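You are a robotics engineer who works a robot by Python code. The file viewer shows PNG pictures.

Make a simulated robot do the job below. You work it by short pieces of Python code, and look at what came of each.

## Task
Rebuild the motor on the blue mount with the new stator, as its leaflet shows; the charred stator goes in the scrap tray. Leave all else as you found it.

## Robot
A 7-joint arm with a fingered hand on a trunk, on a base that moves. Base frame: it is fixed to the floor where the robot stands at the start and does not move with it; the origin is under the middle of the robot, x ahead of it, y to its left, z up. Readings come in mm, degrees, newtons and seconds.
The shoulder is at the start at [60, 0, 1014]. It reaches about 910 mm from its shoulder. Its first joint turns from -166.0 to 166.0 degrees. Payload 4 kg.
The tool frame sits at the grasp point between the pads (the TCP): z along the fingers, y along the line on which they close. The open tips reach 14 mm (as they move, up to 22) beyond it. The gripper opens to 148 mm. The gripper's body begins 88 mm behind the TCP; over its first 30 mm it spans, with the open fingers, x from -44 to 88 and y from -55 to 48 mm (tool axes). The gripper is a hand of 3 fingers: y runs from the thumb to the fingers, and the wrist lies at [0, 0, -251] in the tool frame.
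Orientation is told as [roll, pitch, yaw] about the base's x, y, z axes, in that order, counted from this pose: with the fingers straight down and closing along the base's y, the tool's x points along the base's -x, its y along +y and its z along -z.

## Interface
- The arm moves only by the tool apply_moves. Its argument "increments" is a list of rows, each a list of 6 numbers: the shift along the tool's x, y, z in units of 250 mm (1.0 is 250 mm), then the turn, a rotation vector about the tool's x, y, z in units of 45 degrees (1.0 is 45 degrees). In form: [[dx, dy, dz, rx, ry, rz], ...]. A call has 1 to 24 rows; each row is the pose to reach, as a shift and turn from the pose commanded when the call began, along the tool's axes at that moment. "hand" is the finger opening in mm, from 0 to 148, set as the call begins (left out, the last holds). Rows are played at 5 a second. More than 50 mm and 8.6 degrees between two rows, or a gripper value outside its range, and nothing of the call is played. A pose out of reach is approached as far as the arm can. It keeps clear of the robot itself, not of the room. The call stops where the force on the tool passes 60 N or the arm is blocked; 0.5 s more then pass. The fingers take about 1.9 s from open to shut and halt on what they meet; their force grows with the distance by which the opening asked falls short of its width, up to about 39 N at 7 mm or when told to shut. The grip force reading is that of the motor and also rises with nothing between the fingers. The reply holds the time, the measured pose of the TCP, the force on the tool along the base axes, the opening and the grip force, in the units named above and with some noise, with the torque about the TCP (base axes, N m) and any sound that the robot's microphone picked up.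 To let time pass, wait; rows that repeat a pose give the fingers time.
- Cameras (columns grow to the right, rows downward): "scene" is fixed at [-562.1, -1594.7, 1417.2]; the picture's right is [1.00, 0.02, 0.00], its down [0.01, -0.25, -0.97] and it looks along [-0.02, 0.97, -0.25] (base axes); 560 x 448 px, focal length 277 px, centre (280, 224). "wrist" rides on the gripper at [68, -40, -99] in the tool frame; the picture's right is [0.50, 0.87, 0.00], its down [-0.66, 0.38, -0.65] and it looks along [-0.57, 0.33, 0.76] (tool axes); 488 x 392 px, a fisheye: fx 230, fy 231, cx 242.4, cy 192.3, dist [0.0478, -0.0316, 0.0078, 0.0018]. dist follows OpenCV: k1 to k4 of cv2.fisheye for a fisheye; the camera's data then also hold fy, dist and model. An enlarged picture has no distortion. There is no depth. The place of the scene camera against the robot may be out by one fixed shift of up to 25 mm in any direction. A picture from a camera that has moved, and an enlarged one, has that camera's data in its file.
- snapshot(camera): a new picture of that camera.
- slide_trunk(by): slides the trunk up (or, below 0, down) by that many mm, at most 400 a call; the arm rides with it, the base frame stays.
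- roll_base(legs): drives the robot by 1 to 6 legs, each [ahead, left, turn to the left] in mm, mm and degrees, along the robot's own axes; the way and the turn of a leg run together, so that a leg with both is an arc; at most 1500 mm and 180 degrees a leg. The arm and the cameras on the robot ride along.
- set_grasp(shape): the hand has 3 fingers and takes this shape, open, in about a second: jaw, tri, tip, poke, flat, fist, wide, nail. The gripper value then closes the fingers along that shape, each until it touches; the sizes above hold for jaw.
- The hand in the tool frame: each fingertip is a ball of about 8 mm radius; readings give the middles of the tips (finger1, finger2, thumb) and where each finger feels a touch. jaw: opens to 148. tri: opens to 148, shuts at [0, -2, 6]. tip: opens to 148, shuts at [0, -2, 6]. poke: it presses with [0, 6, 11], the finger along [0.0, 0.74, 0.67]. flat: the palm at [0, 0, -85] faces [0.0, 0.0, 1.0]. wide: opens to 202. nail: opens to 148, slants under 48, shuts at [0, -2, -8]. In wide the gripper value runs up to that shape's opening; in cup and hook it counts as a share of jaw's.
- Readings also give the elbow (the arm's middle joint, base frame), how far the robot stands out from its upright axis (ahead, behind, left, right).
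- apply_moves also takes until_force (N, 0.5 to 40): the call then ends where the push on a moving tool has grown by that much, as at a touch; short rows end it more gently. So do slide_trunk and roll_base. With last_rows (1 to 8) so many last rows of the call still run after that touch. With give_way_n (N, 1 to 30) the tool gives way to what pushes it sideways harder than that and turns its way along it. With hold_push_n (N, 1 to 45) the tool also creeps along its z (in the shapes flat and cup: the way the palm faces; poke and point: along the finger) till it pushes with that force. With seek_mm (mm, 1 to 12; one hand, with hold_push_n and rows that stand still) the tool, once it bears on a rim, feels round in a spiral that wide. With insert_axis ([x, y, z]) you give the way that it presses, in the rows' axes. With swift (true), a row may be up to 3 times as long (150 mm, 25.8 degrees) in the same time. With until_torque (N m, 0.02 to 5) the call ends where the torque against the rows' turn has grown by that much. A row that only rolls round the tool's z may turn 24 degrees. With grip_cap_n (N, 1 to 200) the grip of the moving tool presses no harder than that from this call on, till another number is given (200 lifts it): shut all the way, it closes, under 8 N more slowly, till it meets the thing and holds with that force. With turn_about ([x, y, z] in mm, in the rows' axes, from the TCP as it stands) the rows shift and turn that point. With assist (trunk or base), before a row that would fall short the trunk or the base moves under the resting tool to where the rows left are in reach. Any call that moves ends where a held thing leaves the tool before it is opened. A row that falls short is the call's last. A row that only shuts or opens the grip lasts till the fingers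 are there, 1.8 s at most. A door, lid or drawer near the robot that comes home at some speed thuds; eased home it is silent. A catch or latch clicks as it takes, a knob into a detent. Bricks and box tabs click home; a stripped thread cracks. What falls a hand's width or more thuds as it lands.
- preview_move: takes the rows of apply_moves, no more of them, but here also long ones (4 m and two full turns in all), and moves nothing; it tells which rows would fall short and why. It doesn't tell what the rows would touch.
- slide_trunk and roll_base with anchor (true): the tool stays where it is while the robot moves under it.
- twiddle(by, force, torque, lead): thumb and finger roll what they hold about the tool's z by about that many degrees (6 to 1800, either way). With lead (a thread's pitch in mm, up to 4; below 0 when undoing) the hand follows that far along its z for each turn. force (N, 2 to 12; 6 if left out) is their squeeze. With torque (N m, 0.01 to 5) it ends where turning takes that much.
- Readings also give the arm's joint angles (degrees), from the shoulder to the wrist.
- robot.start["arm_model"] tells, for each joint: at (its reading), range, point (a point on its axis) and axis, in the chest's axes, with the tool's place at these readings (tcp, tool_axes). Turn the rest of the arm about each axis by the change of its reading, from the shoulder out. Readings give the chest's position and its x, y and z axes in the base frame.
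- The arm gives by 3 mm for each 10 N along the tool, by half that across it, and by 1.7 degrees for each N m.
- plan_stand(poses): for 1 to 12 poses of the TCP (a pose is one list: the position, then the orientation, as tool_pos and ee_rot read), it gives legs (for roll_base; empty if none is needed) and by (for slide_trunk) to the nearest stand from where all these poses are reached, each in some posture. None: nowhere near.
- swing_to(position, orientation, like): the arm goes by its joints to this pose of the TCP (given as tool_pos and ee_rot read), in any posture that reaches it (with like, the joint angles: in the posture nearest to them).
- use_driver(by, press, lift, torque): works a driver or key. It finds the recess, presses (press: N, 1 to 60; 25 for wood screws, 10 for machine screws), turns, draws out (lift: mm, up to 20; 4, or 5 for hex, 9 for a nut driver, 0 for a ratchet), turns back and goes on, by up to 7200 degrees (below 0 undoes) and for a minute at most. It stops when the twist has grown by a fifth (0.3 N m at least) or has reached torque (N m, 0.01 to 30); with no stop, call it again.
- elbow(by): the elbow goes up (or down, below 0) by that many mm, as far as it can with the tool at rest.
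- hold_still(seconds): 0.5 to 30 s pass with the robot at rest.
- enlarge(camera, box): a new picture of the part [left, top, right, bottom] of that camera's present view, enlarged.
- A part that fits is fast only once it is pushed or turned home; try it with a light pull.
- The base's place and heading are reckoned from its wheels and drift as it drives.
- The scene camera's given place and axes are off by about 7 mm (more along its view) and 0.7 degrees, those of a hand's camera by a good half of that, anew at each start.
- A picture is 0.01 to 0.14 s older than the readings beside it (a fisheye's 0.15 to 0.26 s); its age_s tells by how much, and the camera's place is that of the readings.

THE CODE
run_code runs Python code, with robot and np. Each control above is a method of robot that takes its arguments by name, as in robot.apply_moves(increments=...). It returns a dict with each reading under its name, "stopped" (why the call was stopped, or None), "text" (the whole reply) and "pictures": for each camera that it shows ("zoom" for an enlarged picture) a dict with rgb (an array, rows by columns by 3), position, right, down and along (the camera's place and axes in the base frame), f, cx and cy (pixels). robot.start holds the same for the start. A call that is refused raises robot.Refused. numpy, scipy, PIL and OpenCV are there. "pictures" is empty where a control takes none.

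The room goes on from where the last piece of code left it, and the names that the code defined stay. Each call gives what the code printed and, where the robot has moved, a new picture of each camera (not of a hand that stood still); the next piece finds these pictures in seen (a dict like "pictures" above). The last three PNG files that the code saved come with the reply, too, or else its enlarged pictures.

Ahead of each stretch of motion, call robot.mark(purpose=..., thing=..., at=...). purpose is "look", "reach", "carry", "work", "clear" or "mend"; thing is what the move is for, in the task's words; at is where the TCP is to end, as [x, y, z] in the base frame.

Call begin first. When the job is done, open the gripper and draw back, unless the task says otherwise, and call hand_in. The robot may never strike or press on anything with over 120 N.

Request:
begin()

```text
The code runs in /workdir/runs/start0.
clock: 0.0
tool_pos: [341.0, -95.2, 1090.6]
ee_rot: [0.1, 0.0, 0.0]
contact_force: [0.1, 0.1, 0.2]
moment: [0.01, 0.0, -0.01]
finger_gap: 147.8
gripper_force: 0.0
shape: jaw
fingertips: [[71.6, 40.3, 5.5], [-71.1, 41.7, 6.6], [-0.2, -81.8, 5.5]]
joint angles: [-6.1, -11.9, -20.5, 109.0, -4.2, 82.2, -103.5]
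elbow: [25.5, -16.2, 1346.6]
trunk travel left (down, up): [-449.0, 141.0]
robot x, y, heading: [1.5, -1.2, -0.2]
stands out: [424.0, 285.0, 337.0, 261.0]
chest position: [-0.7, 0.0, 1013.8]
chest axes: [[1.0, 0.0, 0.0], [0.0, 1.0, 0.0], [0.0, 0.0, 1.0]]
at 0 s; pictures: scene, wrist
```

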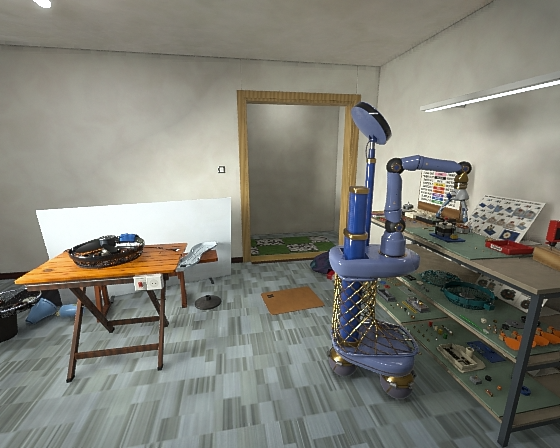

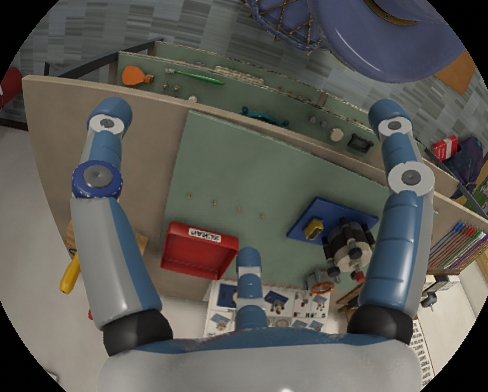

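```python
import numpy as np, json
from PIL import Image
print(robot.start.keys())
print({k:v for k,v in robot.start.items() if k not in('pictures','text')})
for c,p in robot.start['pictures'].items():
    print(c,{k:(v if k!='rgb' else v.shape) for k,v in p.items()})
r=robot.enlarge(camera='scene',box=[400,160,560,288])
Image.fromarray(r['pictures']['zoom']['rgb']).save('a.png')
print(r['pictures']['zoom']['rgb'].shape)
r=robot.enlarge(camera='scene',box=[465,185,555,257])
Image.fromarray(r['pictures']['zoom']['rgb']).save('b.png')
r=robot.enlarge(camera='wrist',box=[270,190,400,310])
Image.fromarray(r['pictures']['zoom']['rgb']).save('c.png')
```

```text
dict_keys(['stopped', 'text', 'clock', 'tool_pos', 'ee_rot', 'contact_force', 'moment', 'finger_gap', 'gripper_force', 'shape', 'fingertips', 'joint angles', 'elbow', 'trunk travel left (down, up)', 'robot x, y, heading', 'stands out', 'chest position', 'chest axes', 'pictures', 'arm_model'])
{'stopped': None, 'clock': 0.0, 'tool_pos': [341.0, -95.2, 1090.6], 'ee_rot': [0.1, 0.0, 0.0], 'contact_force': [0.1, 0.1, 0.2], 'moment': [0.01, 0.0, -0.01], 'finger_gap': 147.8, 'gripper_force': 0.0, 'shape': 'jaw', 'fingertips': [[71.6, 40.3, 5.5], [-71.1, 41.7, 6.6], [-0.2, -81.8, 5.5]], 'joint angles': [-6.1, -11.9, -20.5, 109.0, -4.2, 82.2, -103.5], 'elbow': [25.5, -16.2, 1346.6], 'trunk travel left (down, up)': [-449.0, 141.0], 'robot x, y, heading': [1.5, -1.2, -0.2], 'stands out': [424.0, 285.0, 337.0, 261.0], 'chest position': [-0.7, 0.0, 1013.8], 'chest axes': [[1.0, 0.0, 0.0], [0.0, 1.0, 0.0], [0.0, 0.0, 1.0]], 'arm_model': {'at': [-6.07, -11.91, -20.53, 109.03, -4.19, 82.16, -103.49], 'range': [[-164.0, 164.0], [-84.0, 118.0], [-147.0, 147.0], [2.0, 147.0], [-164.0, 164.0], [-115.0, 115.0], [-172.0, 172.0]], 'point':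 [[60.0, 0.0, -161.7], [60.0, 0.0, 0.2], [39.3, -2.3, 99.0], [25.6, -16.6, 336.6], [129.5, -44.3, 358.6], [341.3, -95.0, 328.6], [341.3, -95.0, 258.6]], 'axis': [[0.0, 0.0, -1.0], [-0.1058, 0.9944, 0.0], [-0.2052, -0.0219, 0.9785], [0.2422, 0.9675, 0.0724], [0.9634, -0.2309, -0.1364], [0.2331, 0.9724, 0.0001], [0.0, 0.0001, -1.0]], 'slides': [False, False, False, False, False, False, False], 'tcp': [341.3, -95.0, 77.9], 'tool_axes': [[-1.0, -0.0001, 0.0], [-0.0001, 1.0, 0.0001], [0.0, 0.0001, -1.0]]}}
scene {'position': array([ -562.1, -1594.7,  1417.2]), 'right': array([0.9998, 0.0212, 0.    ]), 'down': array([ 0.0052, -0.2452, -0.9695]), 'along': array([-0.0205,  0.9692, -0.2453]), 'f': 277.4, 'cx': 280.0, 'cy': 224.0, 'age_s': 0.045, 'rgb': (448, 560, 3)}
wrist {'position': array([ 274.7, -134.6, 1188. ]), 'right': array([-0.5003,  0.8659,  0.001 ]), 'down': array([0.6553, 0.3779, 0.6541]), 'along': array([ 0.566 ,  0.3277, -0.7564]), 'f': 230.0, 'cx': 242.4, 'cy': 192.3, 'fy': 231.0, 'dist': array([ 0.0478, -0.0316,  0.0078,  0.0018]), 'model': 'fisheye', 'age_s': 0.194, 'rgb': (392, 488, 3)}
(448, 560, 3)
at 0 s; pictures: a.png, b.png, c.png
```

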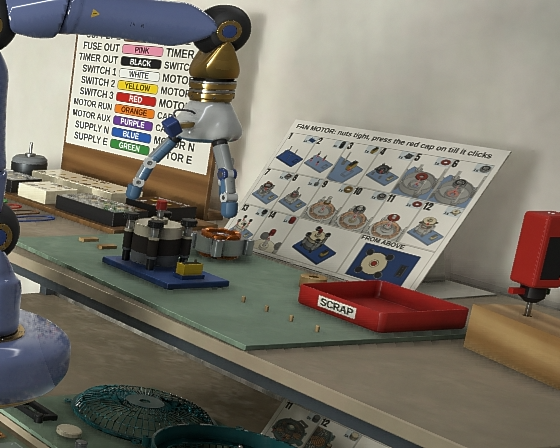

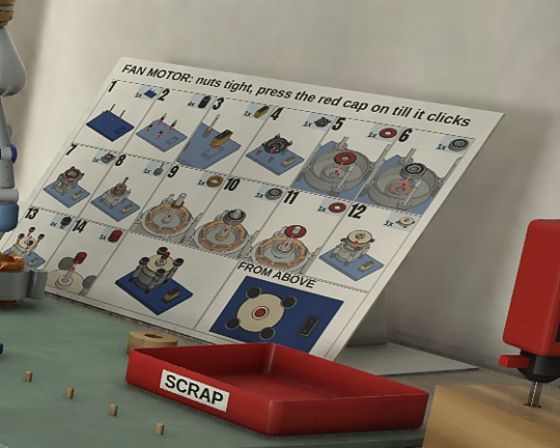

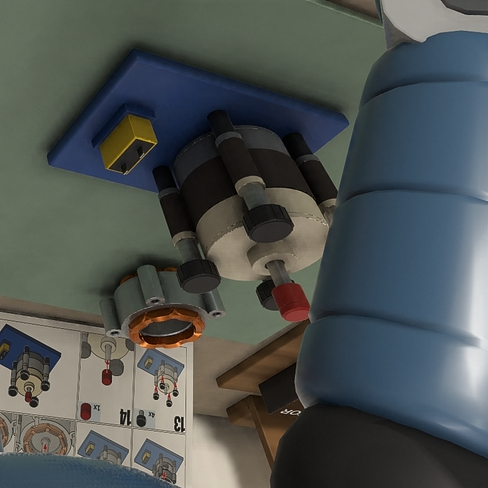

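```python
def zoom(cam,box,name=None,rot=0,up=1):
    r=robot.enlarge(camera=cam,box=list(box))
    p=r['pictures']['zoom']
    im=Image.fromarray(p['rgb'])
    if up!=1: im=im.resize((int(im.width*up),int(im.height*up)),Image.LANCZOS)
    if rot: im=im.rotate(rot,expand=True)
    if name: im.save(name)
    return p
p=zoom('wrist',[190,270,340,370],'a.png',180,2)
p=zoom('wrist',[140,180,300,300],'b.png',180,2)
p=zoom('scene',[420,205,490,255],'c.png',0,2)
print({k:(v if k!='rgb' else v.shape) for k,v in p.items()})
```

```text
{'position': array([ -562.1, -1594.7,  1417.2]), 'right': array([0.9998, 0.0212, 0.    ]), 'down': array([ 0.0052, -0.2452, -0.9695]), 'along': array([-0.0205,  0.9692, -0.2453]), 'f': 2218.9, 'cx': -1120.0, 'cy': 176.0, 'age_s': 0.045, 'rgb': (448, 560, 3)}
at 0 s; pictures: a.png, b.png, c.png
```

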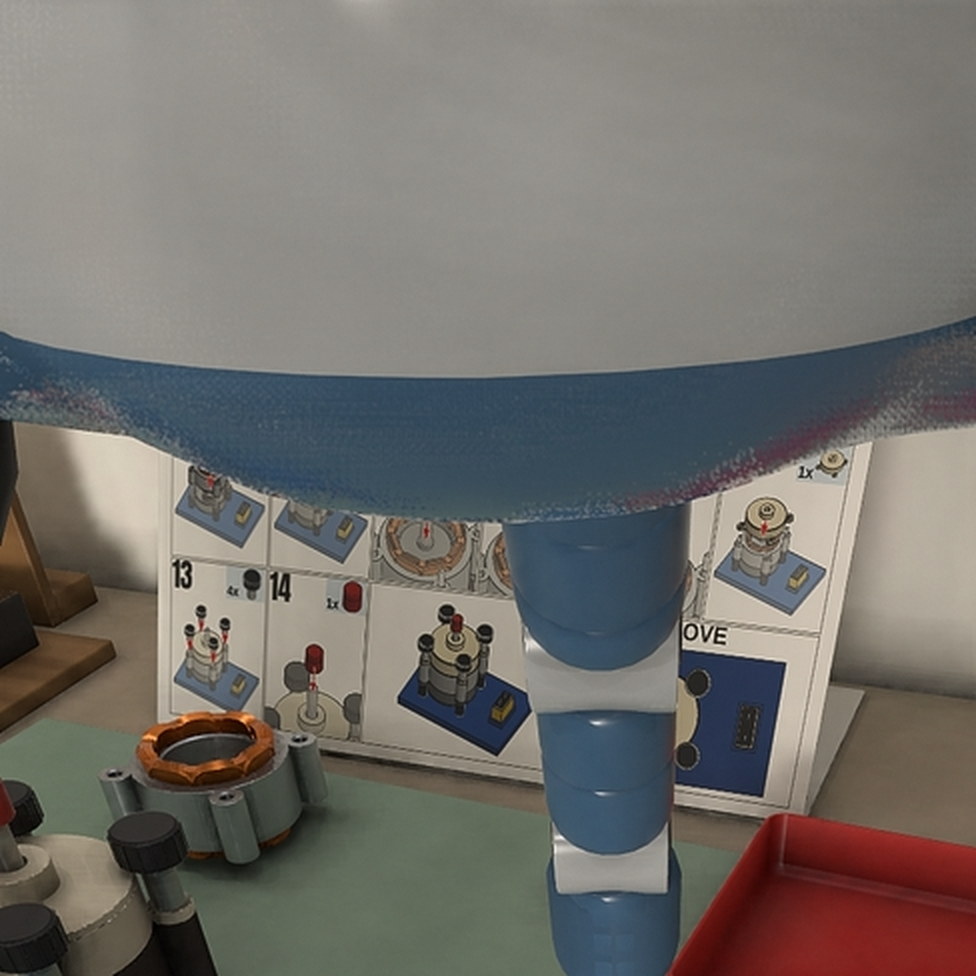

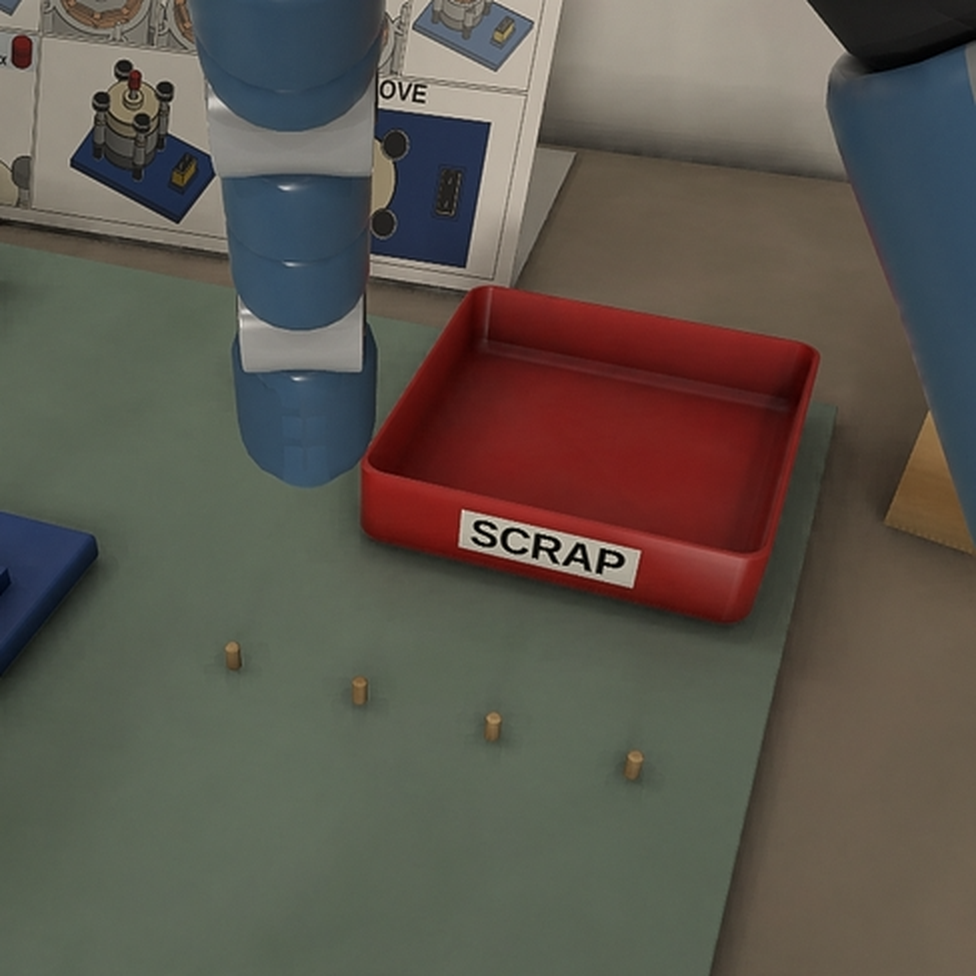

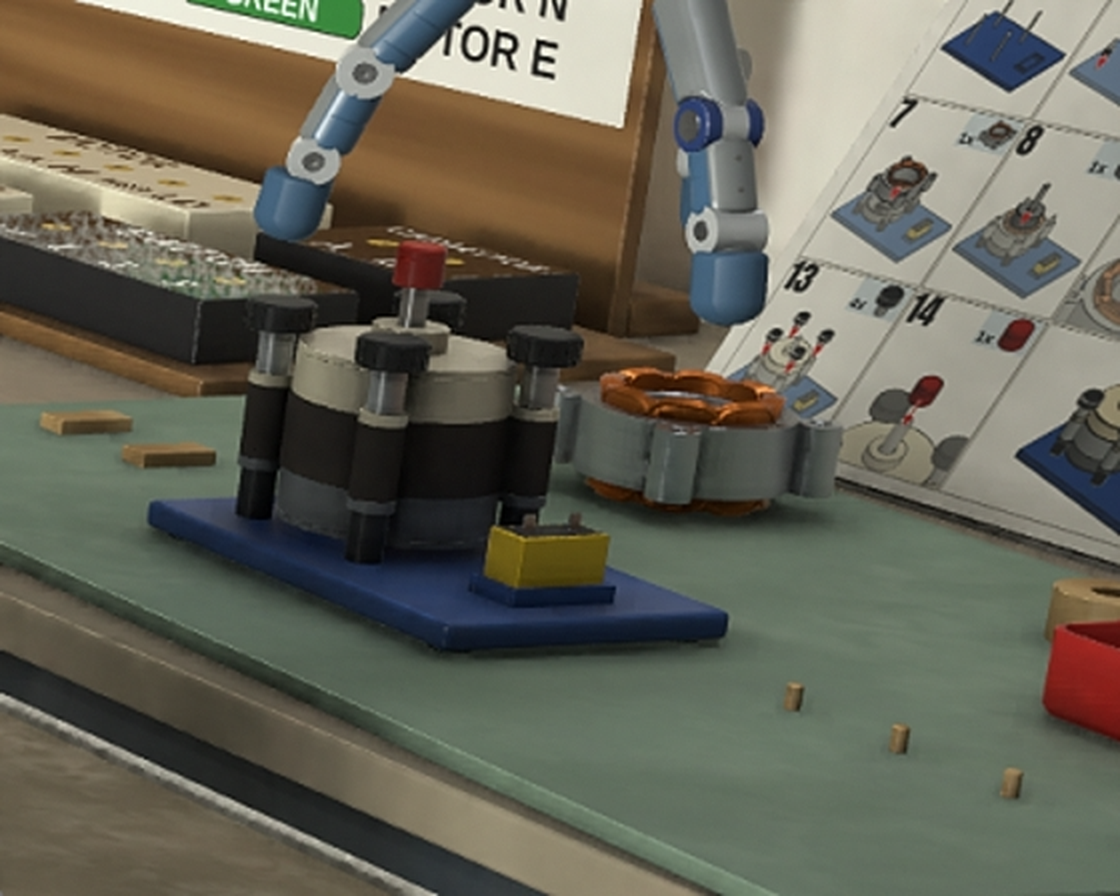

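```python
p=zoom('scene',[474,194,514,226],'a.png',0,2)
p=zoom('scene',[505,198,545,230],'b.png',0,2)
p=zoom('scene',[478,210,533,246],'c.png',0,2)
```

```text
at 0 s; pictures: a.png, b.png, c.png
```

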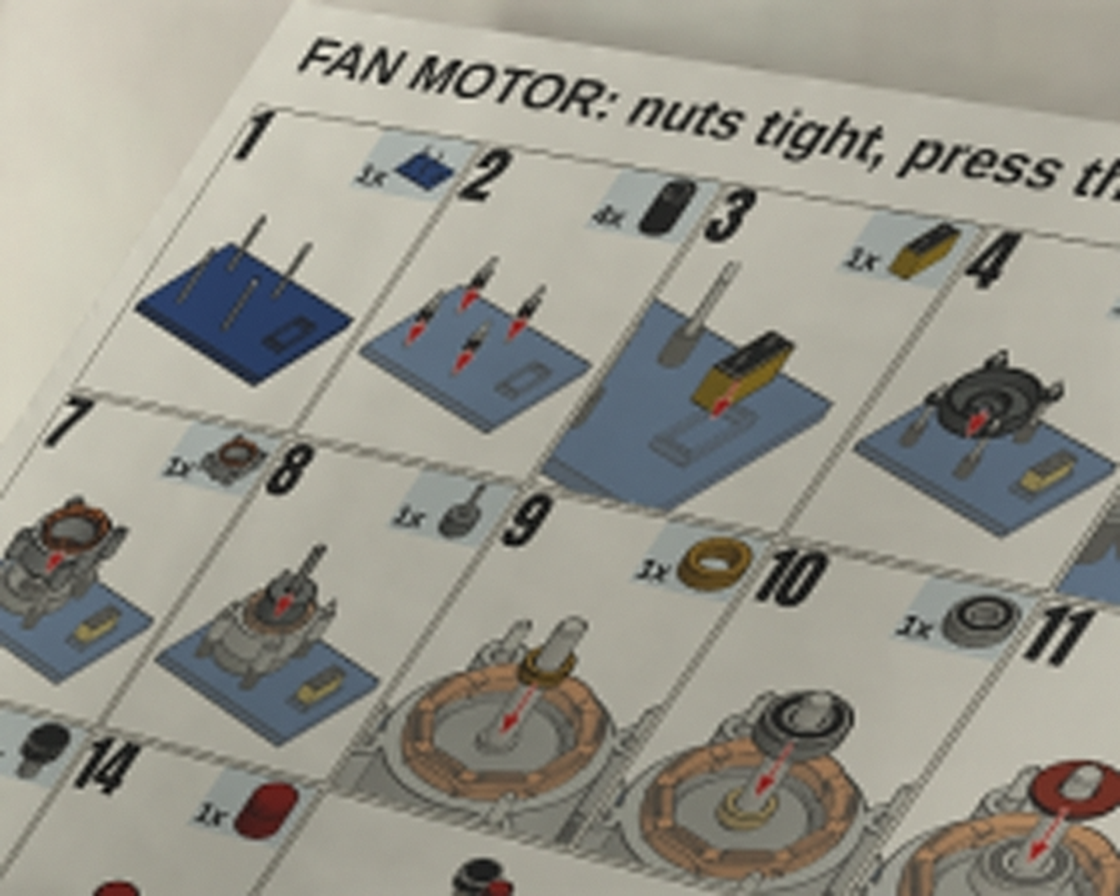

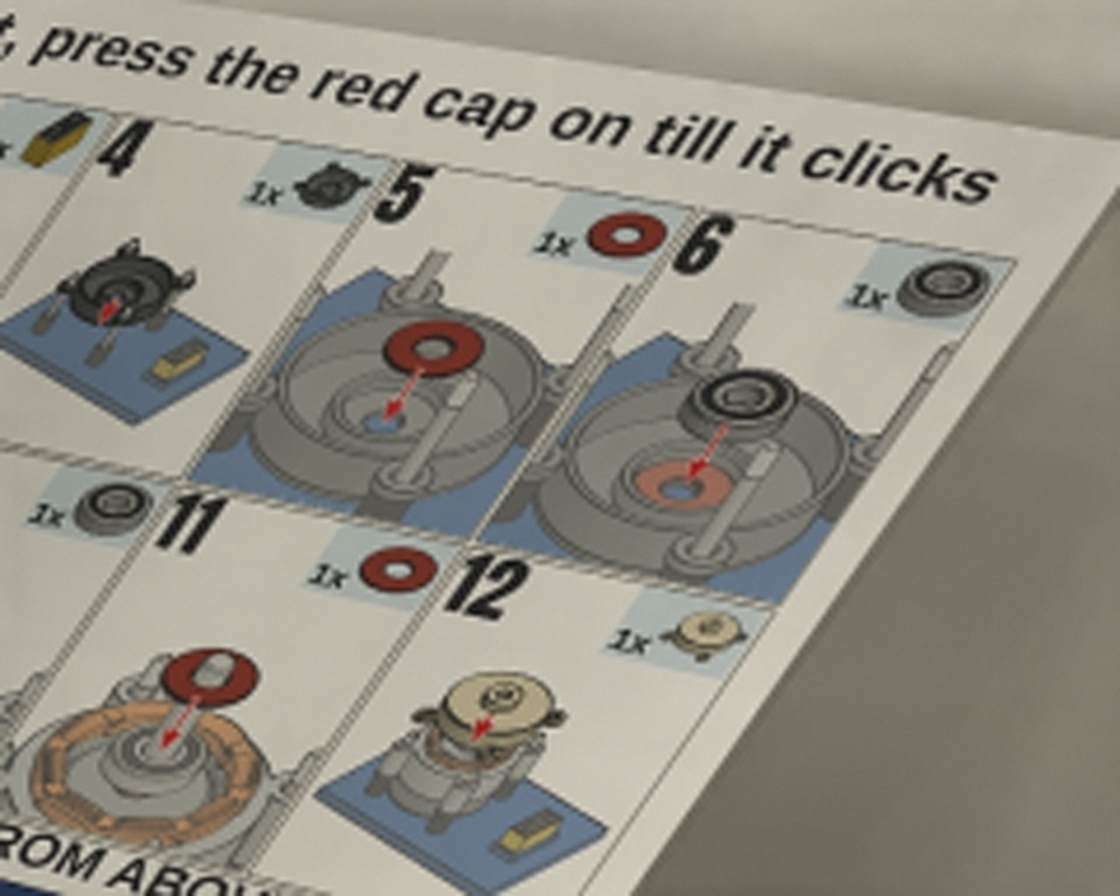

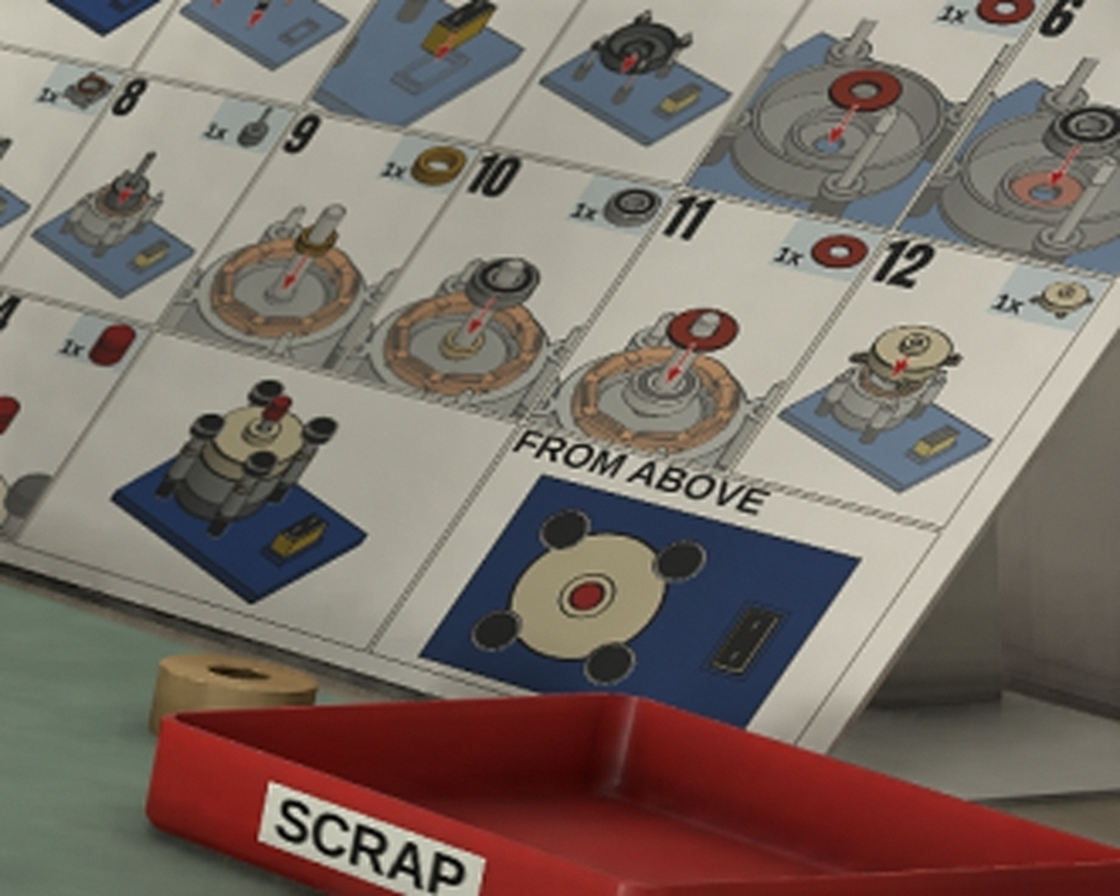

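```python
import cv2, pickle
from scipy.spatial.transform import Rotation as Rot
from scipy.optimize import least_squares
def ray(p,u,v):
    if p.get('model')=='fisheye':
        K=np.array([[p['f'],0,p['cx']],[0,p['fy'],p['cy']],[0,0,1]])
        x,y=cv2.fisheye.undistortPoints(np.array([[[u,v]]],float),K,np.array(p['dist'],float))[0,0]
    else:
        x=(u-p['cx'])/p['f']; y=(v-p['cy'])/p.get('fy',p['f'])
    d=x*np.array(p['right'])+y*np.array(p['down'])+np.array(p['along'])
    return np.array(p['position'],float),d/np.linalg.norm(d)
def proj(p,X):
    d=np.array(X,float)-p['position']
    c=np.stack([d@p['right'],d@p['down'],d@p['along']],-1)
    if p.get('model')=='fisheye':
        r=np.hypot(c[...,0],c[...,1]); th=np.arctan2(r,c[...,2]); k=p['dist']
        td=th*(1+k[0]*th**2+k[1]*th**4+k[2]*th**6+k[3]*th**8)
        return np.stack([p['f']*td*c[...,0]/r+p['cx'],p['fy']*td*c[...,1]/r+p['cy']],-1)
    return np.stack([p['f']*c[...,0]/c[...,2]+p['cx'],p.get('fy',p['f'])*c[...,1]/c[...,2]+p['cy']],-1)
def tri(rays):
    A=np.zeros((3,3));b=np.zeros(3)
    for o,d in rays:
        M=np.eye(3)-np.outer(d,d);A+=M;b+=M@o
    X=np.linalg.solve(A,b)
    return X,[round(float(np.linalg.norm(np.cross(X-o,d))),2) for o,d in rays]
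def onz(p,u,v,z):
    o,d=ray(p,u,v); return o+d*(z-o[2])/d[2]
np.set_printoptions(precision=2,suppress=True)
pw=zoom('wrist',[270,190,400,310],'a.png',0,2)
print({k:(v if k!='rgb' else v.shape) for k,v in pw.items()})
pw2=zoom('wrist',[140,180,300,300])
ps=zoom('scene',[420,205,490,255])
ps2=zoom('scene',[400,195,540,275],'b.png',0,2)
# features
F={'cap top':((295,311),(420/2,247/2)),
   'mount near-right':((137,50),(445/2,628/2)),
   'mount far-right':((48,158),(727/2,615/2)),
   'mount near-left':((348,120),(150/2,505/2)),
   'nut near-right':((270,228),(391/2,338/2)),
   'nut far-right':((200,280),(545/2,330/2)),
   'new stator':((167,326),(692/2,380/2))}
for k,(a,b) in F.items(): print(k,*tri([ray(pw,*a),ray(ps,*b)]))
for a,b in [((233,648),(794,686)),((360,682),(899,728)),((493,717),(1012,772))]:
    print('peg',*tri([ray(pw2,(976-a[0])/2,(976-a[1])/2),ray(ps,b[0]/2,b[1]/2)]))
```

```text
{'position': array([ 274.7, -134.6, 1188. ]), 'right': array([-0.5 ,  0.87,  0.  ]), 'down': array([0.66, 0.38, 0.65]), 'along': array([ 0.57,  0.33, -0.76]), 'f': 635.7, 'cx': -76.8, 'cy': 37.6, 'age_s': 0.194, 'rgb': (488, 488, 3)}
cap top [ 494.29  233.54 1008.34] [12.74, 12.74]
mount near-right [459.44 121.53 876.25] [14.13, 14.13]
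mount far-right [591.23 152.52 867.71] [14.22, 14.22]
mount near-left [424.95 282.41 885.69] [12.79, 12.79]
nut near-right [467.87 199.07 977.97] [12.78, 12.78]
nut far-right [547.26 229.03 970.02] [13.77, 13.77]
new stator [709.06 380.85 906.24] [15.78, 15.78]
peg [572.11  75.01 862.96] [12.36, 12.36]
peg [580.36  24.3  862.54] [11.71, 11.71]
peg [588.71 -26.58 862.5 ] [11.34, 11.34]
at 0 s; pictures: a.png, b.png
```

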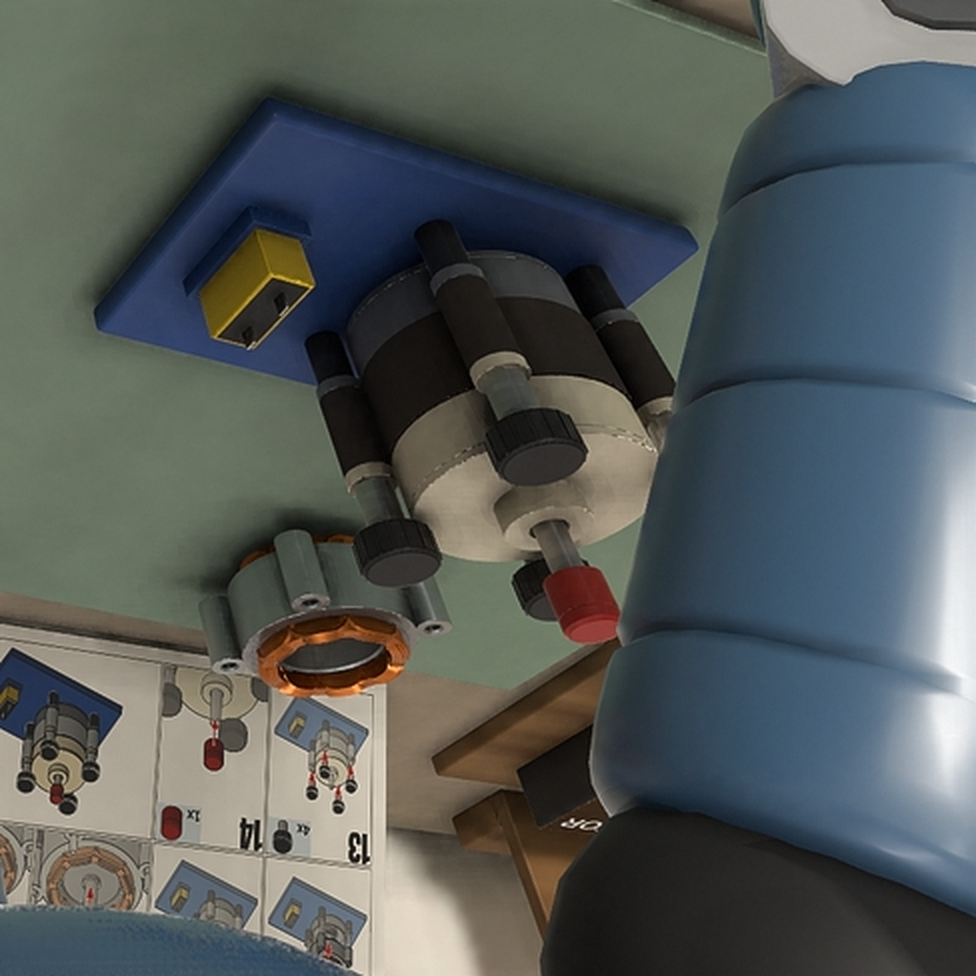

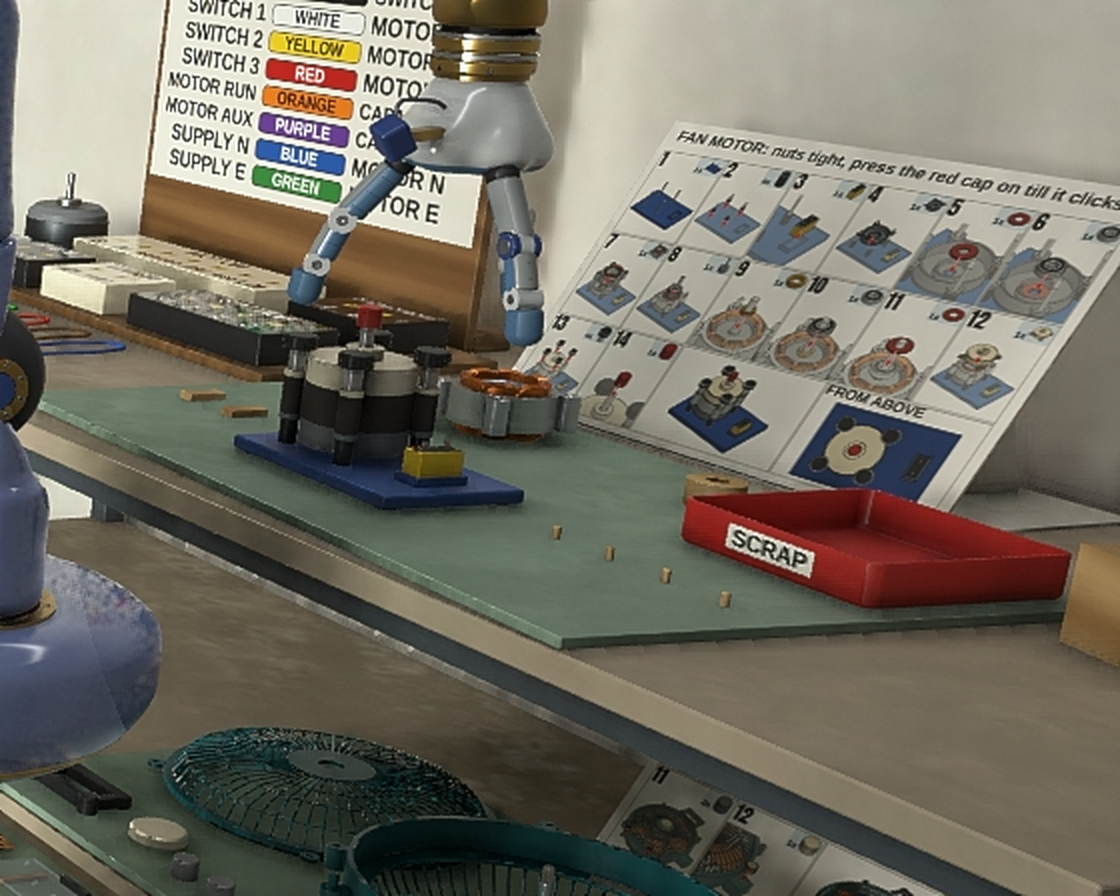

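```python
R0=np.diag([-1.,1,-1])
def Rtool(rpy): return Rot.from_euler('xyz',rpy,degrees=True).as_matrix()@R0
st=robot.start
R=Rtool(st['ee_rot']);P=np.array(st['tool_pos'])
tips=[P+R@np.array(t) for t in st['fingertips']]
for t in tips: print(t,proj(ps,t)*2, proj(st['pictures']['wrist'],t))
w=st['pictures']['wrist']
print('cam in tool',R.T@(w['position']-P),R.T@w['right']*100,R.T@w['down']*100,R.T@w['along']*100)
print(st['text'])
p=zoom('scene',[425,175,480,235],'a.png',0,2)
for t in tips: print(proj(p,t)*2)
print(proj(p,[341.3,-95,1013.8+328.6])*2,proj(p,[341.3,-95,1013.8+258.6])*2)
p=zoom('scene',[310,90,490,410],'b.png',0,2)
print(proj(p,st['elbow'])*2,proj(p,[60,0,1014])*2,proj(p,[0,0,0])*2)
```

```text
[ 269.4   -54.89 1085.17] [222.87 205.66] [381.49 113.03]
[ 412.1   -53.49 1084.07] [632.05 209.71] [244.11 257.33]
[ 341.2  -176.99 1084.96] [641.82 287.72] [106.25 114.56]
cam in tool [ 66.3  -39.23 -97.47] [50.03 86.59  0.05] [-65.53  37.9  -65.34] [-56.6   32.64  75.7 ]
clock: 0.0
tool_pos: [341.0, -95.2, 1090.6]
ee_rot: [0.1, 0.0, 0.0]
contact_force: [0.1, 0.1, 0.2]
moment: [0.01, 0.0, -0.01]
finger_gap: 147.8
gripper_force: 0.0
shape: jaw
fingertips: [[71.6, 40.3, 5.5], [-71.1, 41.7, 6.6], [-0.2, -81.8, 5.5]]
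joint angles: [-6.1, -11.9, -20.5, 109.0, -4.2, 82.2, -103.5]
elbow: [25.5, -16.2, 1346.6]
trunk travel left (down, up): [-449.0, 141.0]
robot x, y, heading: [1.5, -1.2, -0.2]
stands out: [424.0, 285.0, 337.0, 261.0]
chest position: [-0.7, 0.0, 1013.8]
chest axes: [[1.0, 0.0, 0.0], [0.0, 1.0, 0.0], [0.0, 0.0, 1.0]]
[282.71 595.22]
[664.62 599.  ]
[673.73 671.8 ]
[648.78 -96.15] [617.66 104.67]
[650.12 215.57] [648.11 376.68] [581.89 782.08]
at 0 s; pictures: a.png, b.png
```

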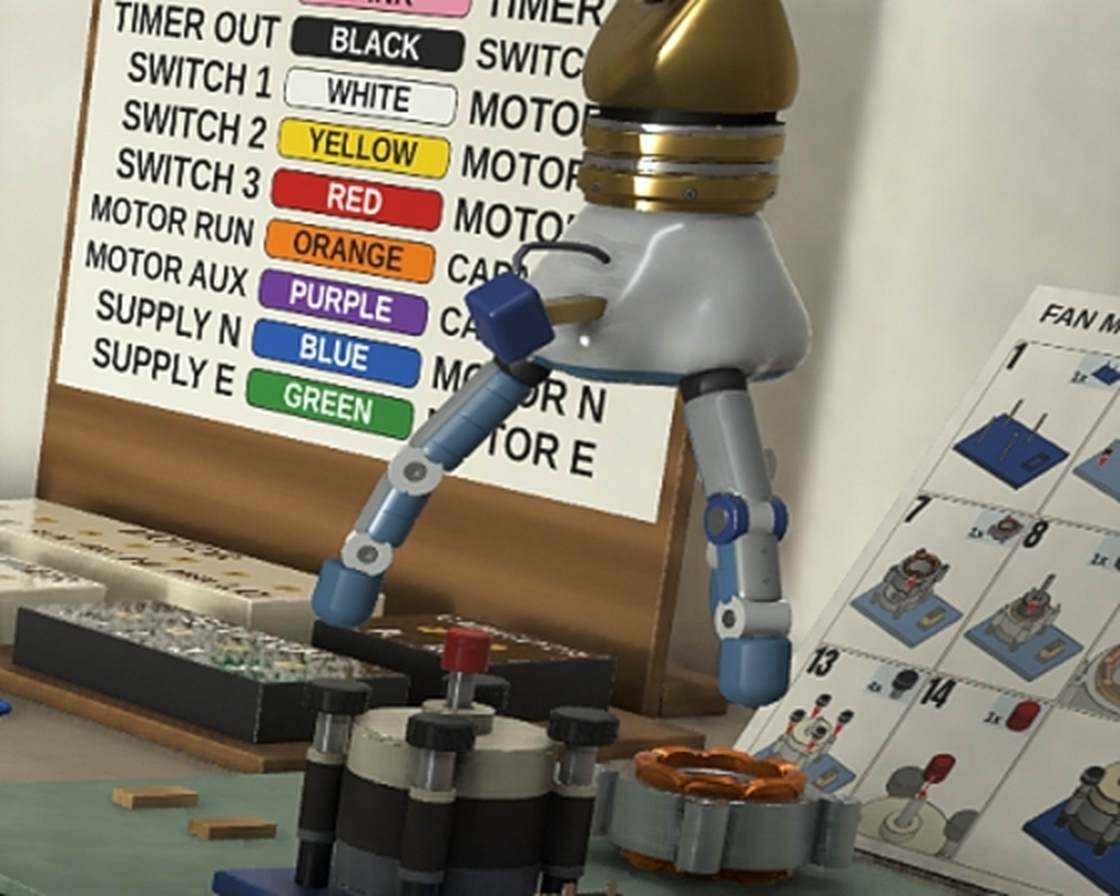

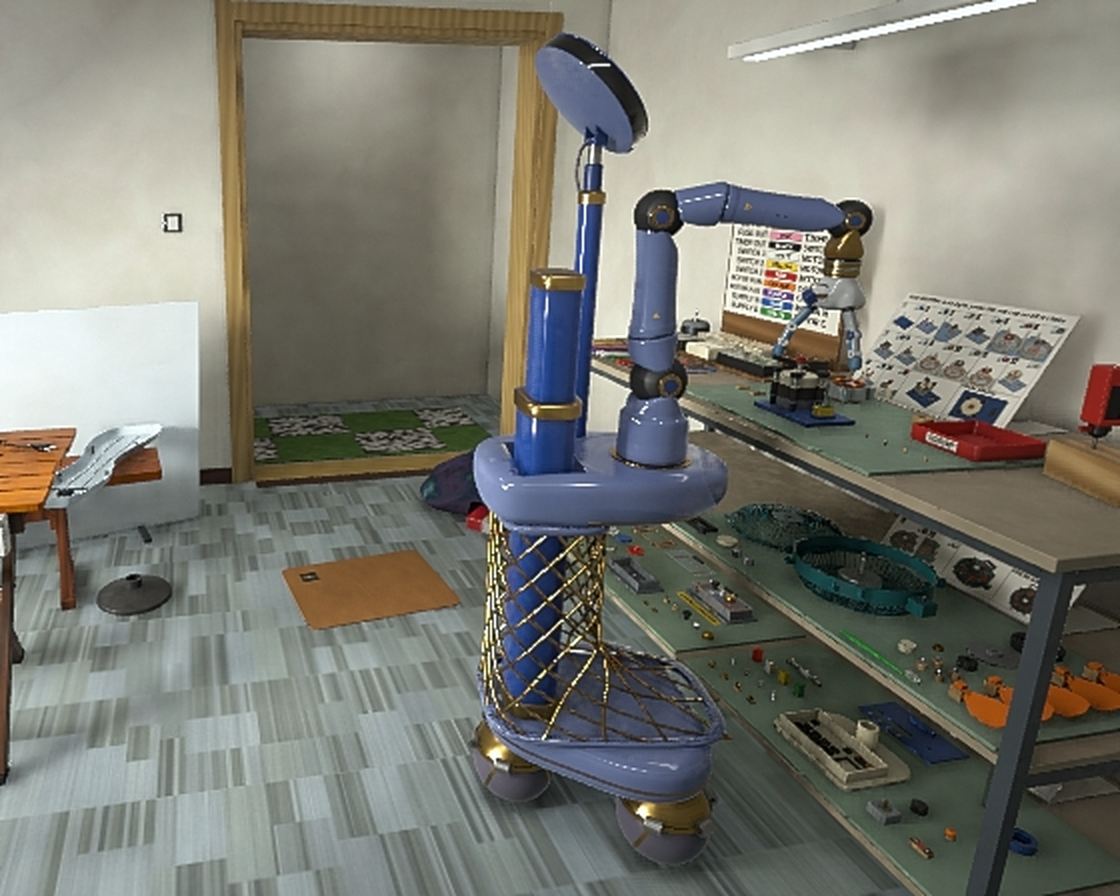

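```python
pa=zoom('scene',[425,175,480,235]); pb=zoom('scene',[310,90,490,410])
def adj(p,x):
    q=dict(p);Rr=Rot.from_rotvec(np.radians(x[3:6])).as_matrix()
    q['position']=p['position']+x[:3]
    for k in('right','down','along'): q[k]=Rr@p[k]
    return q
pairs=[(ray(pw,*a),ps,b) for a,b in F.values()]
for a,b in [((233,648),(794,686)),((360,682),(899,728)),((493,717),(1012,772))]:
    pairs.append((ray(pw2,(976-a[0])/2,(976-a[1])/2),ps,(b[0]/2,b[1]/2)))
def res(x):
    r=[]
    q=adj(pa,x)
    r+=list((proj(q,tips[0])*2-[343,600])/8)+list((proj(q,tips[2])*2-[754,675])/8)
    r+=list((proj(q,[341.3,-95,1013.8+258.6])*2-[685,105])/[6,40])
    q=adj(pb,x)
    r+=list((proj(q,[60,0,1014])*2-[658,380])/3)+list((proj(q,st['elbow'])*2-[657,212])/3)
    for rw,p_,b in pairs:
        o,d=ray(adj(p_,x),*b);n=np.cross(d,rw[1]);n/=np.linalg.norm(n)
        r.append((o-rw[0])@n/4)
    return np.array(r+list(x[:3]/18)+list(x[3:]/0.5))
s=least_squares(res,np.zeros(6));xs=s.x;print(xs,s.fun)
for k,(a,b) in F.items(): print(k,*tri([ray(pw,*a),ray(adj(ps,xs),*b)]))
for rw,p_,b in pairs[-3:]: print(*tri([rw,ray(adj(p_,xs),*b)]))
```

```text
[ 8.63 15.95 -0.89  0.14  0.5   0.6 ] [ 0.6  -0.21 -0.55 -0.08  0.42 -0.2  -0.02 -0.55  0.59  0.99  0.15 -0.47
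 -0.46 -0.22  0.05 -0.18 -0.81  0.18  0.25  0.19  0.48  0.89 -0.05  0.28
  1.01  1.2 ]
cap top [ 494.07  259.81 1000.31] [0.3, 0.3]
mount near-right [447.86 127.87 876.01] [0.94, 0.94]
mount far-right [568.61 146.97 875.2 ] [0.92, 0.92]
mount near-left [423.34 312.62 873.59] [0.44, 0.44]
nut near-right [463.84 218.6  971.48] [0.1, 0.1]
nut far-right [528.88 225.59 973.05] [0.35, 0.35]
new stator [671.8  354.79 918.02] [1.63, 1.63]
[550.23  71.5  870.86] [0.37, 0.37]
[557.7   21.67 871.1 ] [0.51, 0.51]
[565.8  -27.64 871.27] [0.38, 0.38]
at 0 s; pictures: 017_zoom.png, 018_zoom.png
```

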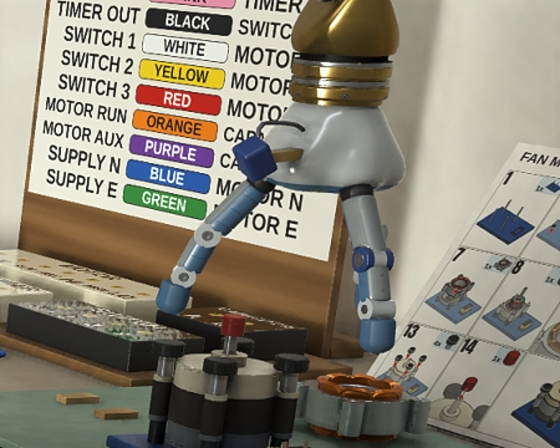

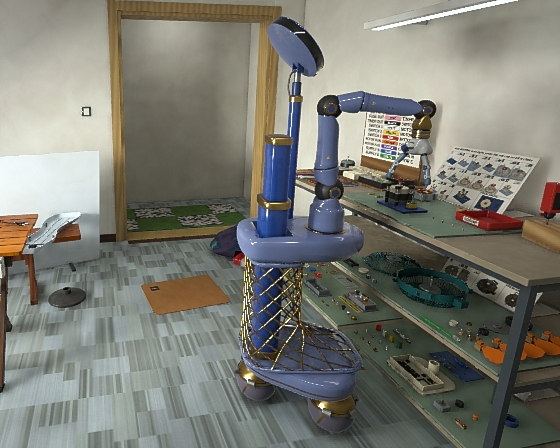

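```python
S2=adj(ps2,xs)
zm=864
for k,uv,z in [('strip1 a',(183,394),zm+5),('strip1 b',(223,393),zm+5),('strip2 a',(222,410),zm+5),('strip2 b',(266,409),zm+5),('ring',(716,480),zm+22),('ring',(716,480),zm+30),
   ('tray nl',(684,538),zm),('tray nr',(868,607),zm),('tray fr',(1065,598),zm),('mat nr',(562,641),zm),('mat nl',(35,405),zm),('bench edge',(1115,888),zm-3),('bench edge',(45,425),zm-3),('leaflet l',(585,432),zm),('peg4',(725,606),zm),('peg1',(557,539),zm)]:
    print(k,onz(S2,uv[0]/2,uv[1]/2,z))
for k,uv,z in [('tray nl',(365,535),zm),('tray nr',(745,622),zm),('tray fl top',(478,287),zm+30),('tray fr top',(818,348),zm+30),('leaflet r',(508,292),zm),('peg1',(233,668),zm),('peg4',(634,778),zm)]:
    print(k,onz(pw2,(976-uv[0])/2,(976-uv[1])/2,z))
print(robot.plan_stand(poses=[[490,257,1060,0,0,0],[490,257,900,0,0,0],[672,355,890,0,0,0],[672,355,1020,0,0,0],[574,-77,890,0,0,0],[720,-30,900,0,0,0],[720,130,960,0,0,0],[420,500,880,0,0,0]]))
p=zoom('scene',[330,330,430,410],'a.png',0,2)
p=zoom('scene',[400,210,440,240],'b.png',0,2)
p=zoom('wrist',[220,0,470,130],'c.png',180,2)
```

```text
strip1 a [453.37 472.71 869.  ]
strip1 b [492.12 476.33 869.  ]
strip2 a [462.34 415.8  869.  ]
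strip2 b [503.67 419.26 869.  ]
ring [715.65 144.3  886.  ]
ring [696.5  118.31 894.  ]
tray nl [641.91  65.81 864.  ]
tray nr [666.6  -83.76 864.  ]
tray fr [815.65 -64.53 864.  ]
mat nr [ 416.81 -150.75  864.  ]
mat nl [308.14 451.71 864.  ]
bench edge [ 486.03 -493.42  861.  ]
bench edge [294.24 393.42 861.  ]
leaflet l [753.45 360.14 864.  ]
peg4 [570.33 -82.56 864.  ]
peg1 [545.49  62.88 864.  ]
tray nl [641.5   66.09 864.  ]
tray nr [667.92 -87.72 864.  ]
tray fl top [799.14  93.33 894.  ]
tray fr top [825.21 -62.46 894.  ]
leaflet r [855.7  100.72 864.  ]
peg1 [547.47  69.92 864.  ]
peg4 [570.8  -79.99 864.  ]
{'stopped': None, 'text': 'legs: [[75.0, 150.0, 0.0]]\nby: 100.0', 'legs': [[75.0, 150.0, 0.0]], 'by': 100.0, 'pictures': {}}
at 0 s; pictures: scene, wrist, a.png, b.png, c.png
```

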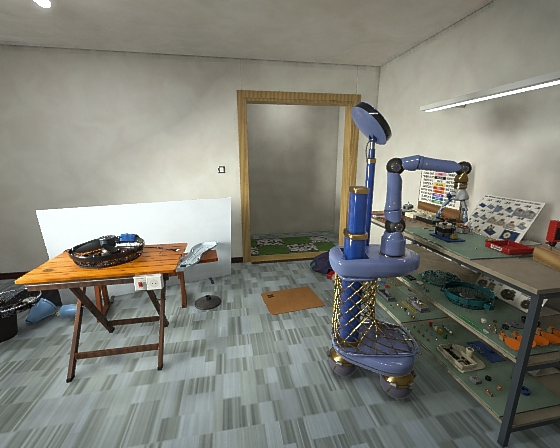

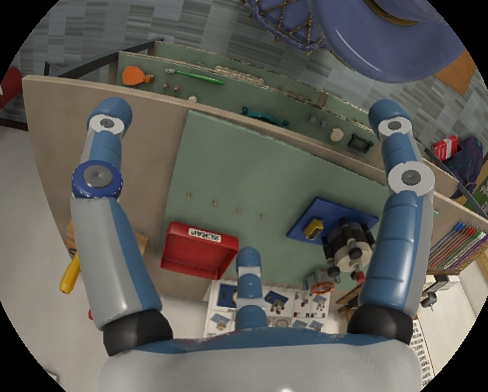

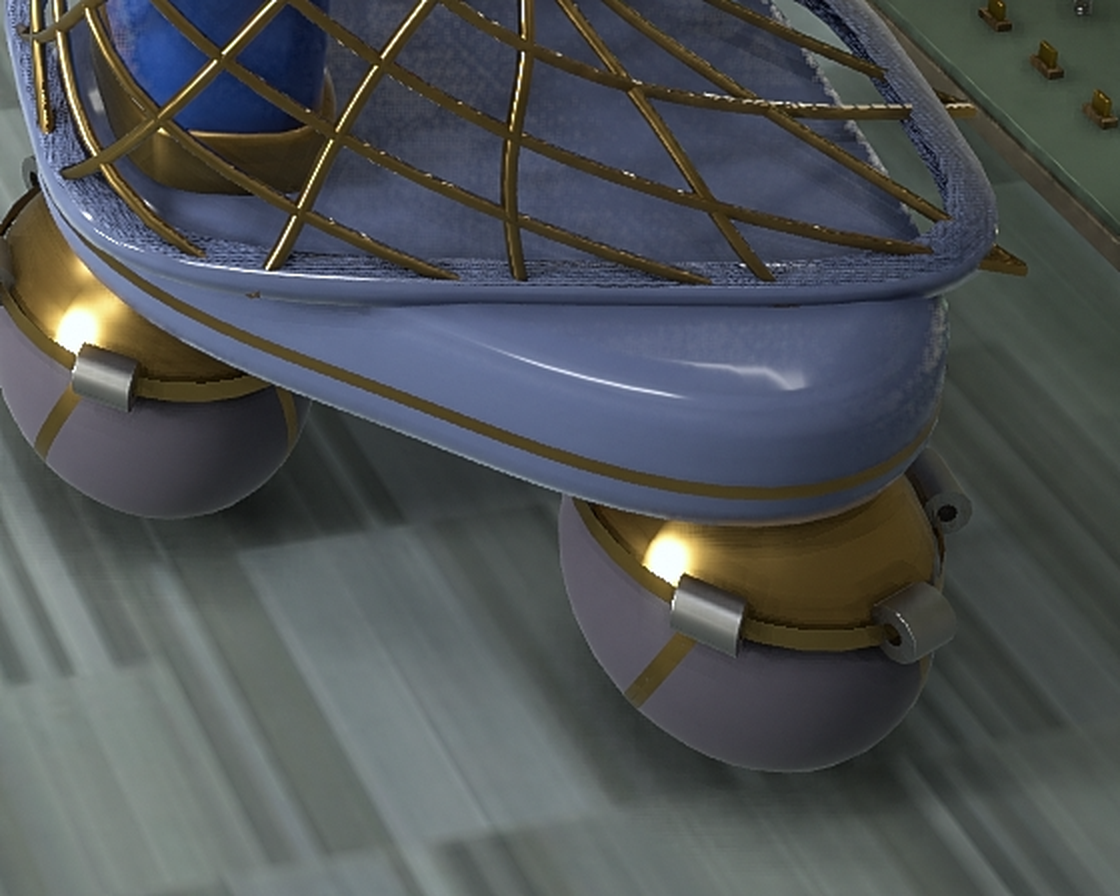

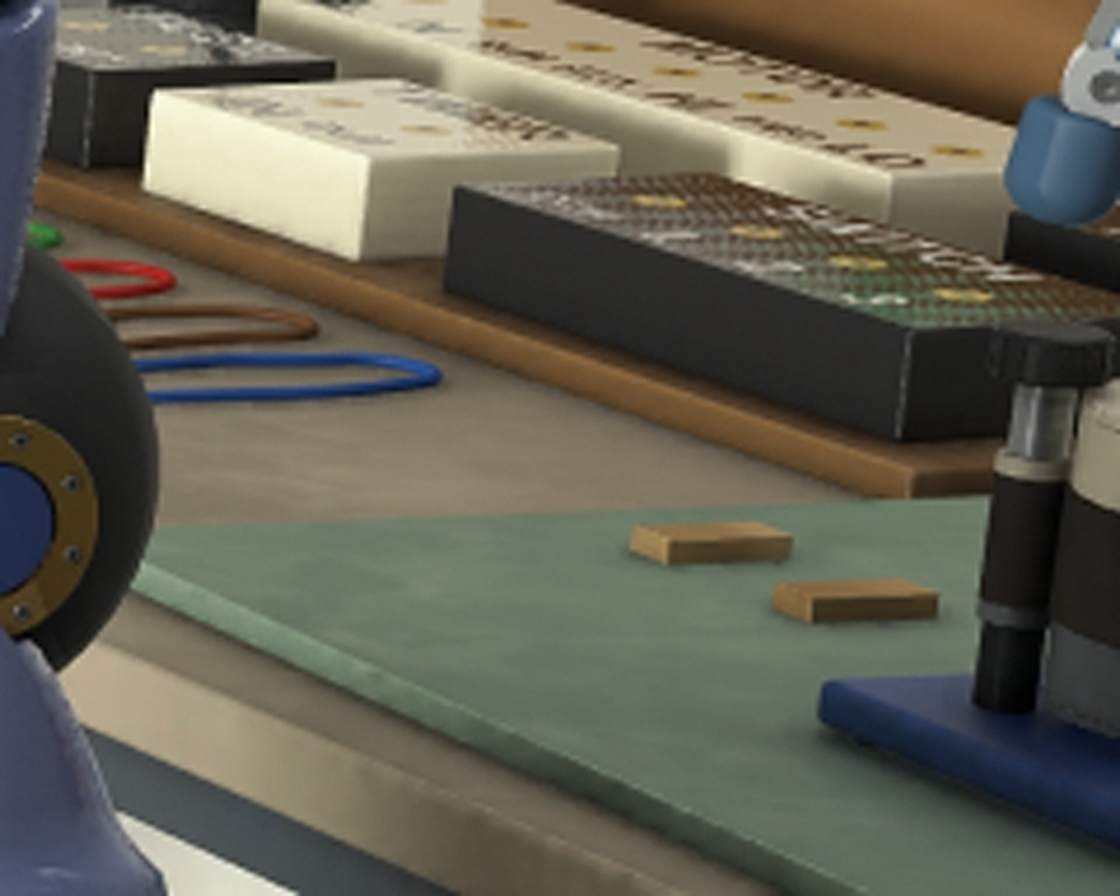

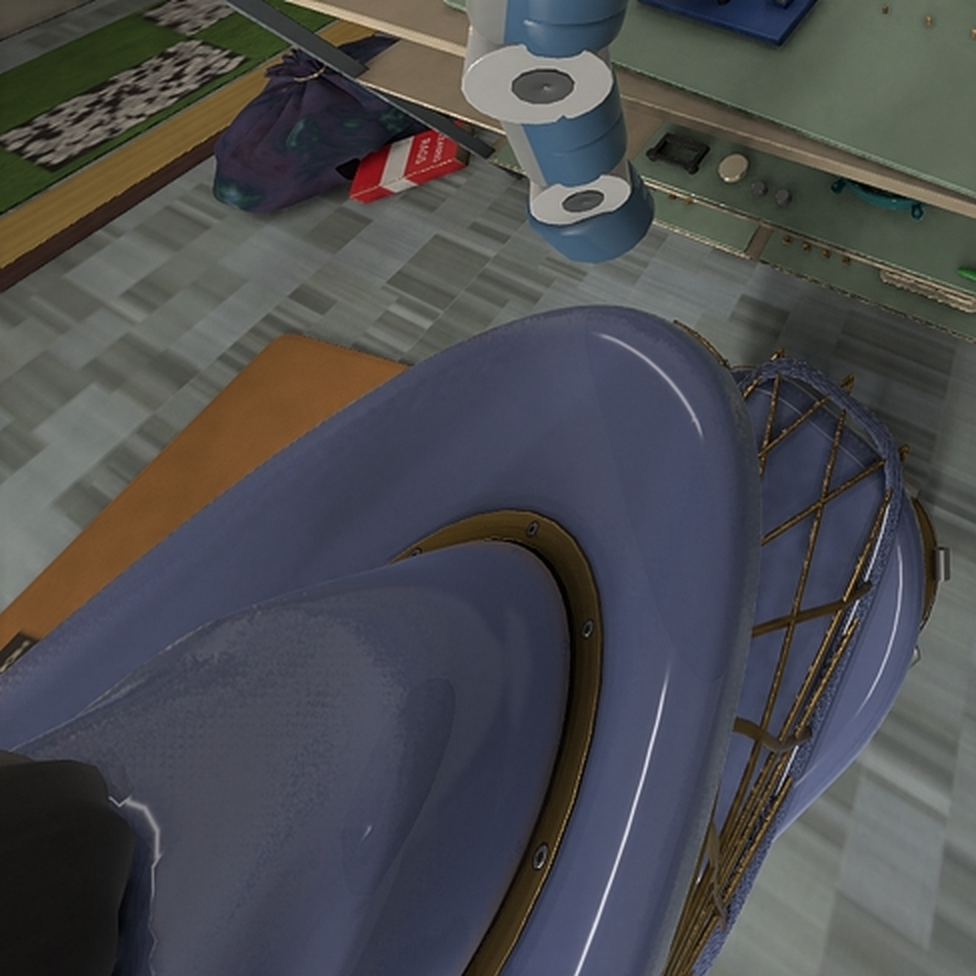

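```python
pz=adj(zoom('scene',[330,330,430,410]),xs)
pv=zoom('wrist',[220,0,470,130])
def w180(u,v): return (976-u)/2,(976-v)/2
print('strut',tri([ray(pz,1025/2,268/2),ray(pv,*w180(908,450))]))
print('strut2',tri([ray(pz,975/2,108/2),ray(pv,*w180(852,378))]))
print('wheel bottom',onz(pz,790/2,690/2,60))
for uv in [(600,306),(700,345),(748,420),(762,520)]: print('chest',onz(pv,*w180(*uv),820))
for uv in [(780,355),(850,385),(905,460)]: print('base',onz(pv,*w180(*uv),290))
W0=st['pictures']['wrist']
for uv in [(30,75),(120,86),(200,100),(300,127),(360,152),(450,195)]:
    X=onz(W0,*uv,861);print('edge',X,X[0]*.985+X[1]*.174)
```

```text
strut (array([ 238.07, -128.89,  250.27]), [1.11, 1.11])
strut2 (array([268.94,   3.22, 251.31]), [1.94, 1.94])
wheel bottom [  99.82 -216.11   60.  ]
chest [212.22 109.61 820.  ]
chest [232.8   25.13 820.  ]
chest [220.06 -34.34 820.  ]
chest [191.54 -73.92 820.  ]
base [231.33 124.55 290.  ]
base [258.38  -4.15 290.  ]
base [ 226.86 -130.46  290.  ]
edge [ 471.28 -448.36  861.  ] 386.1989845503056
edge [ 428.96 -258.15  861.  ] 377.6107147701973
edge [ 396.86 -135.12  861.  ] 367.3967537942261
edge [358.08  17.86 861.  ] 355.81637430957215
edge [334.35 140.25 861.  ] 353.7409641163785
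edge [260.48 474.38 861.  ] 339.11350791832217
at 0 s; pictures: 024_zoom.png, 025_zoom.png
```

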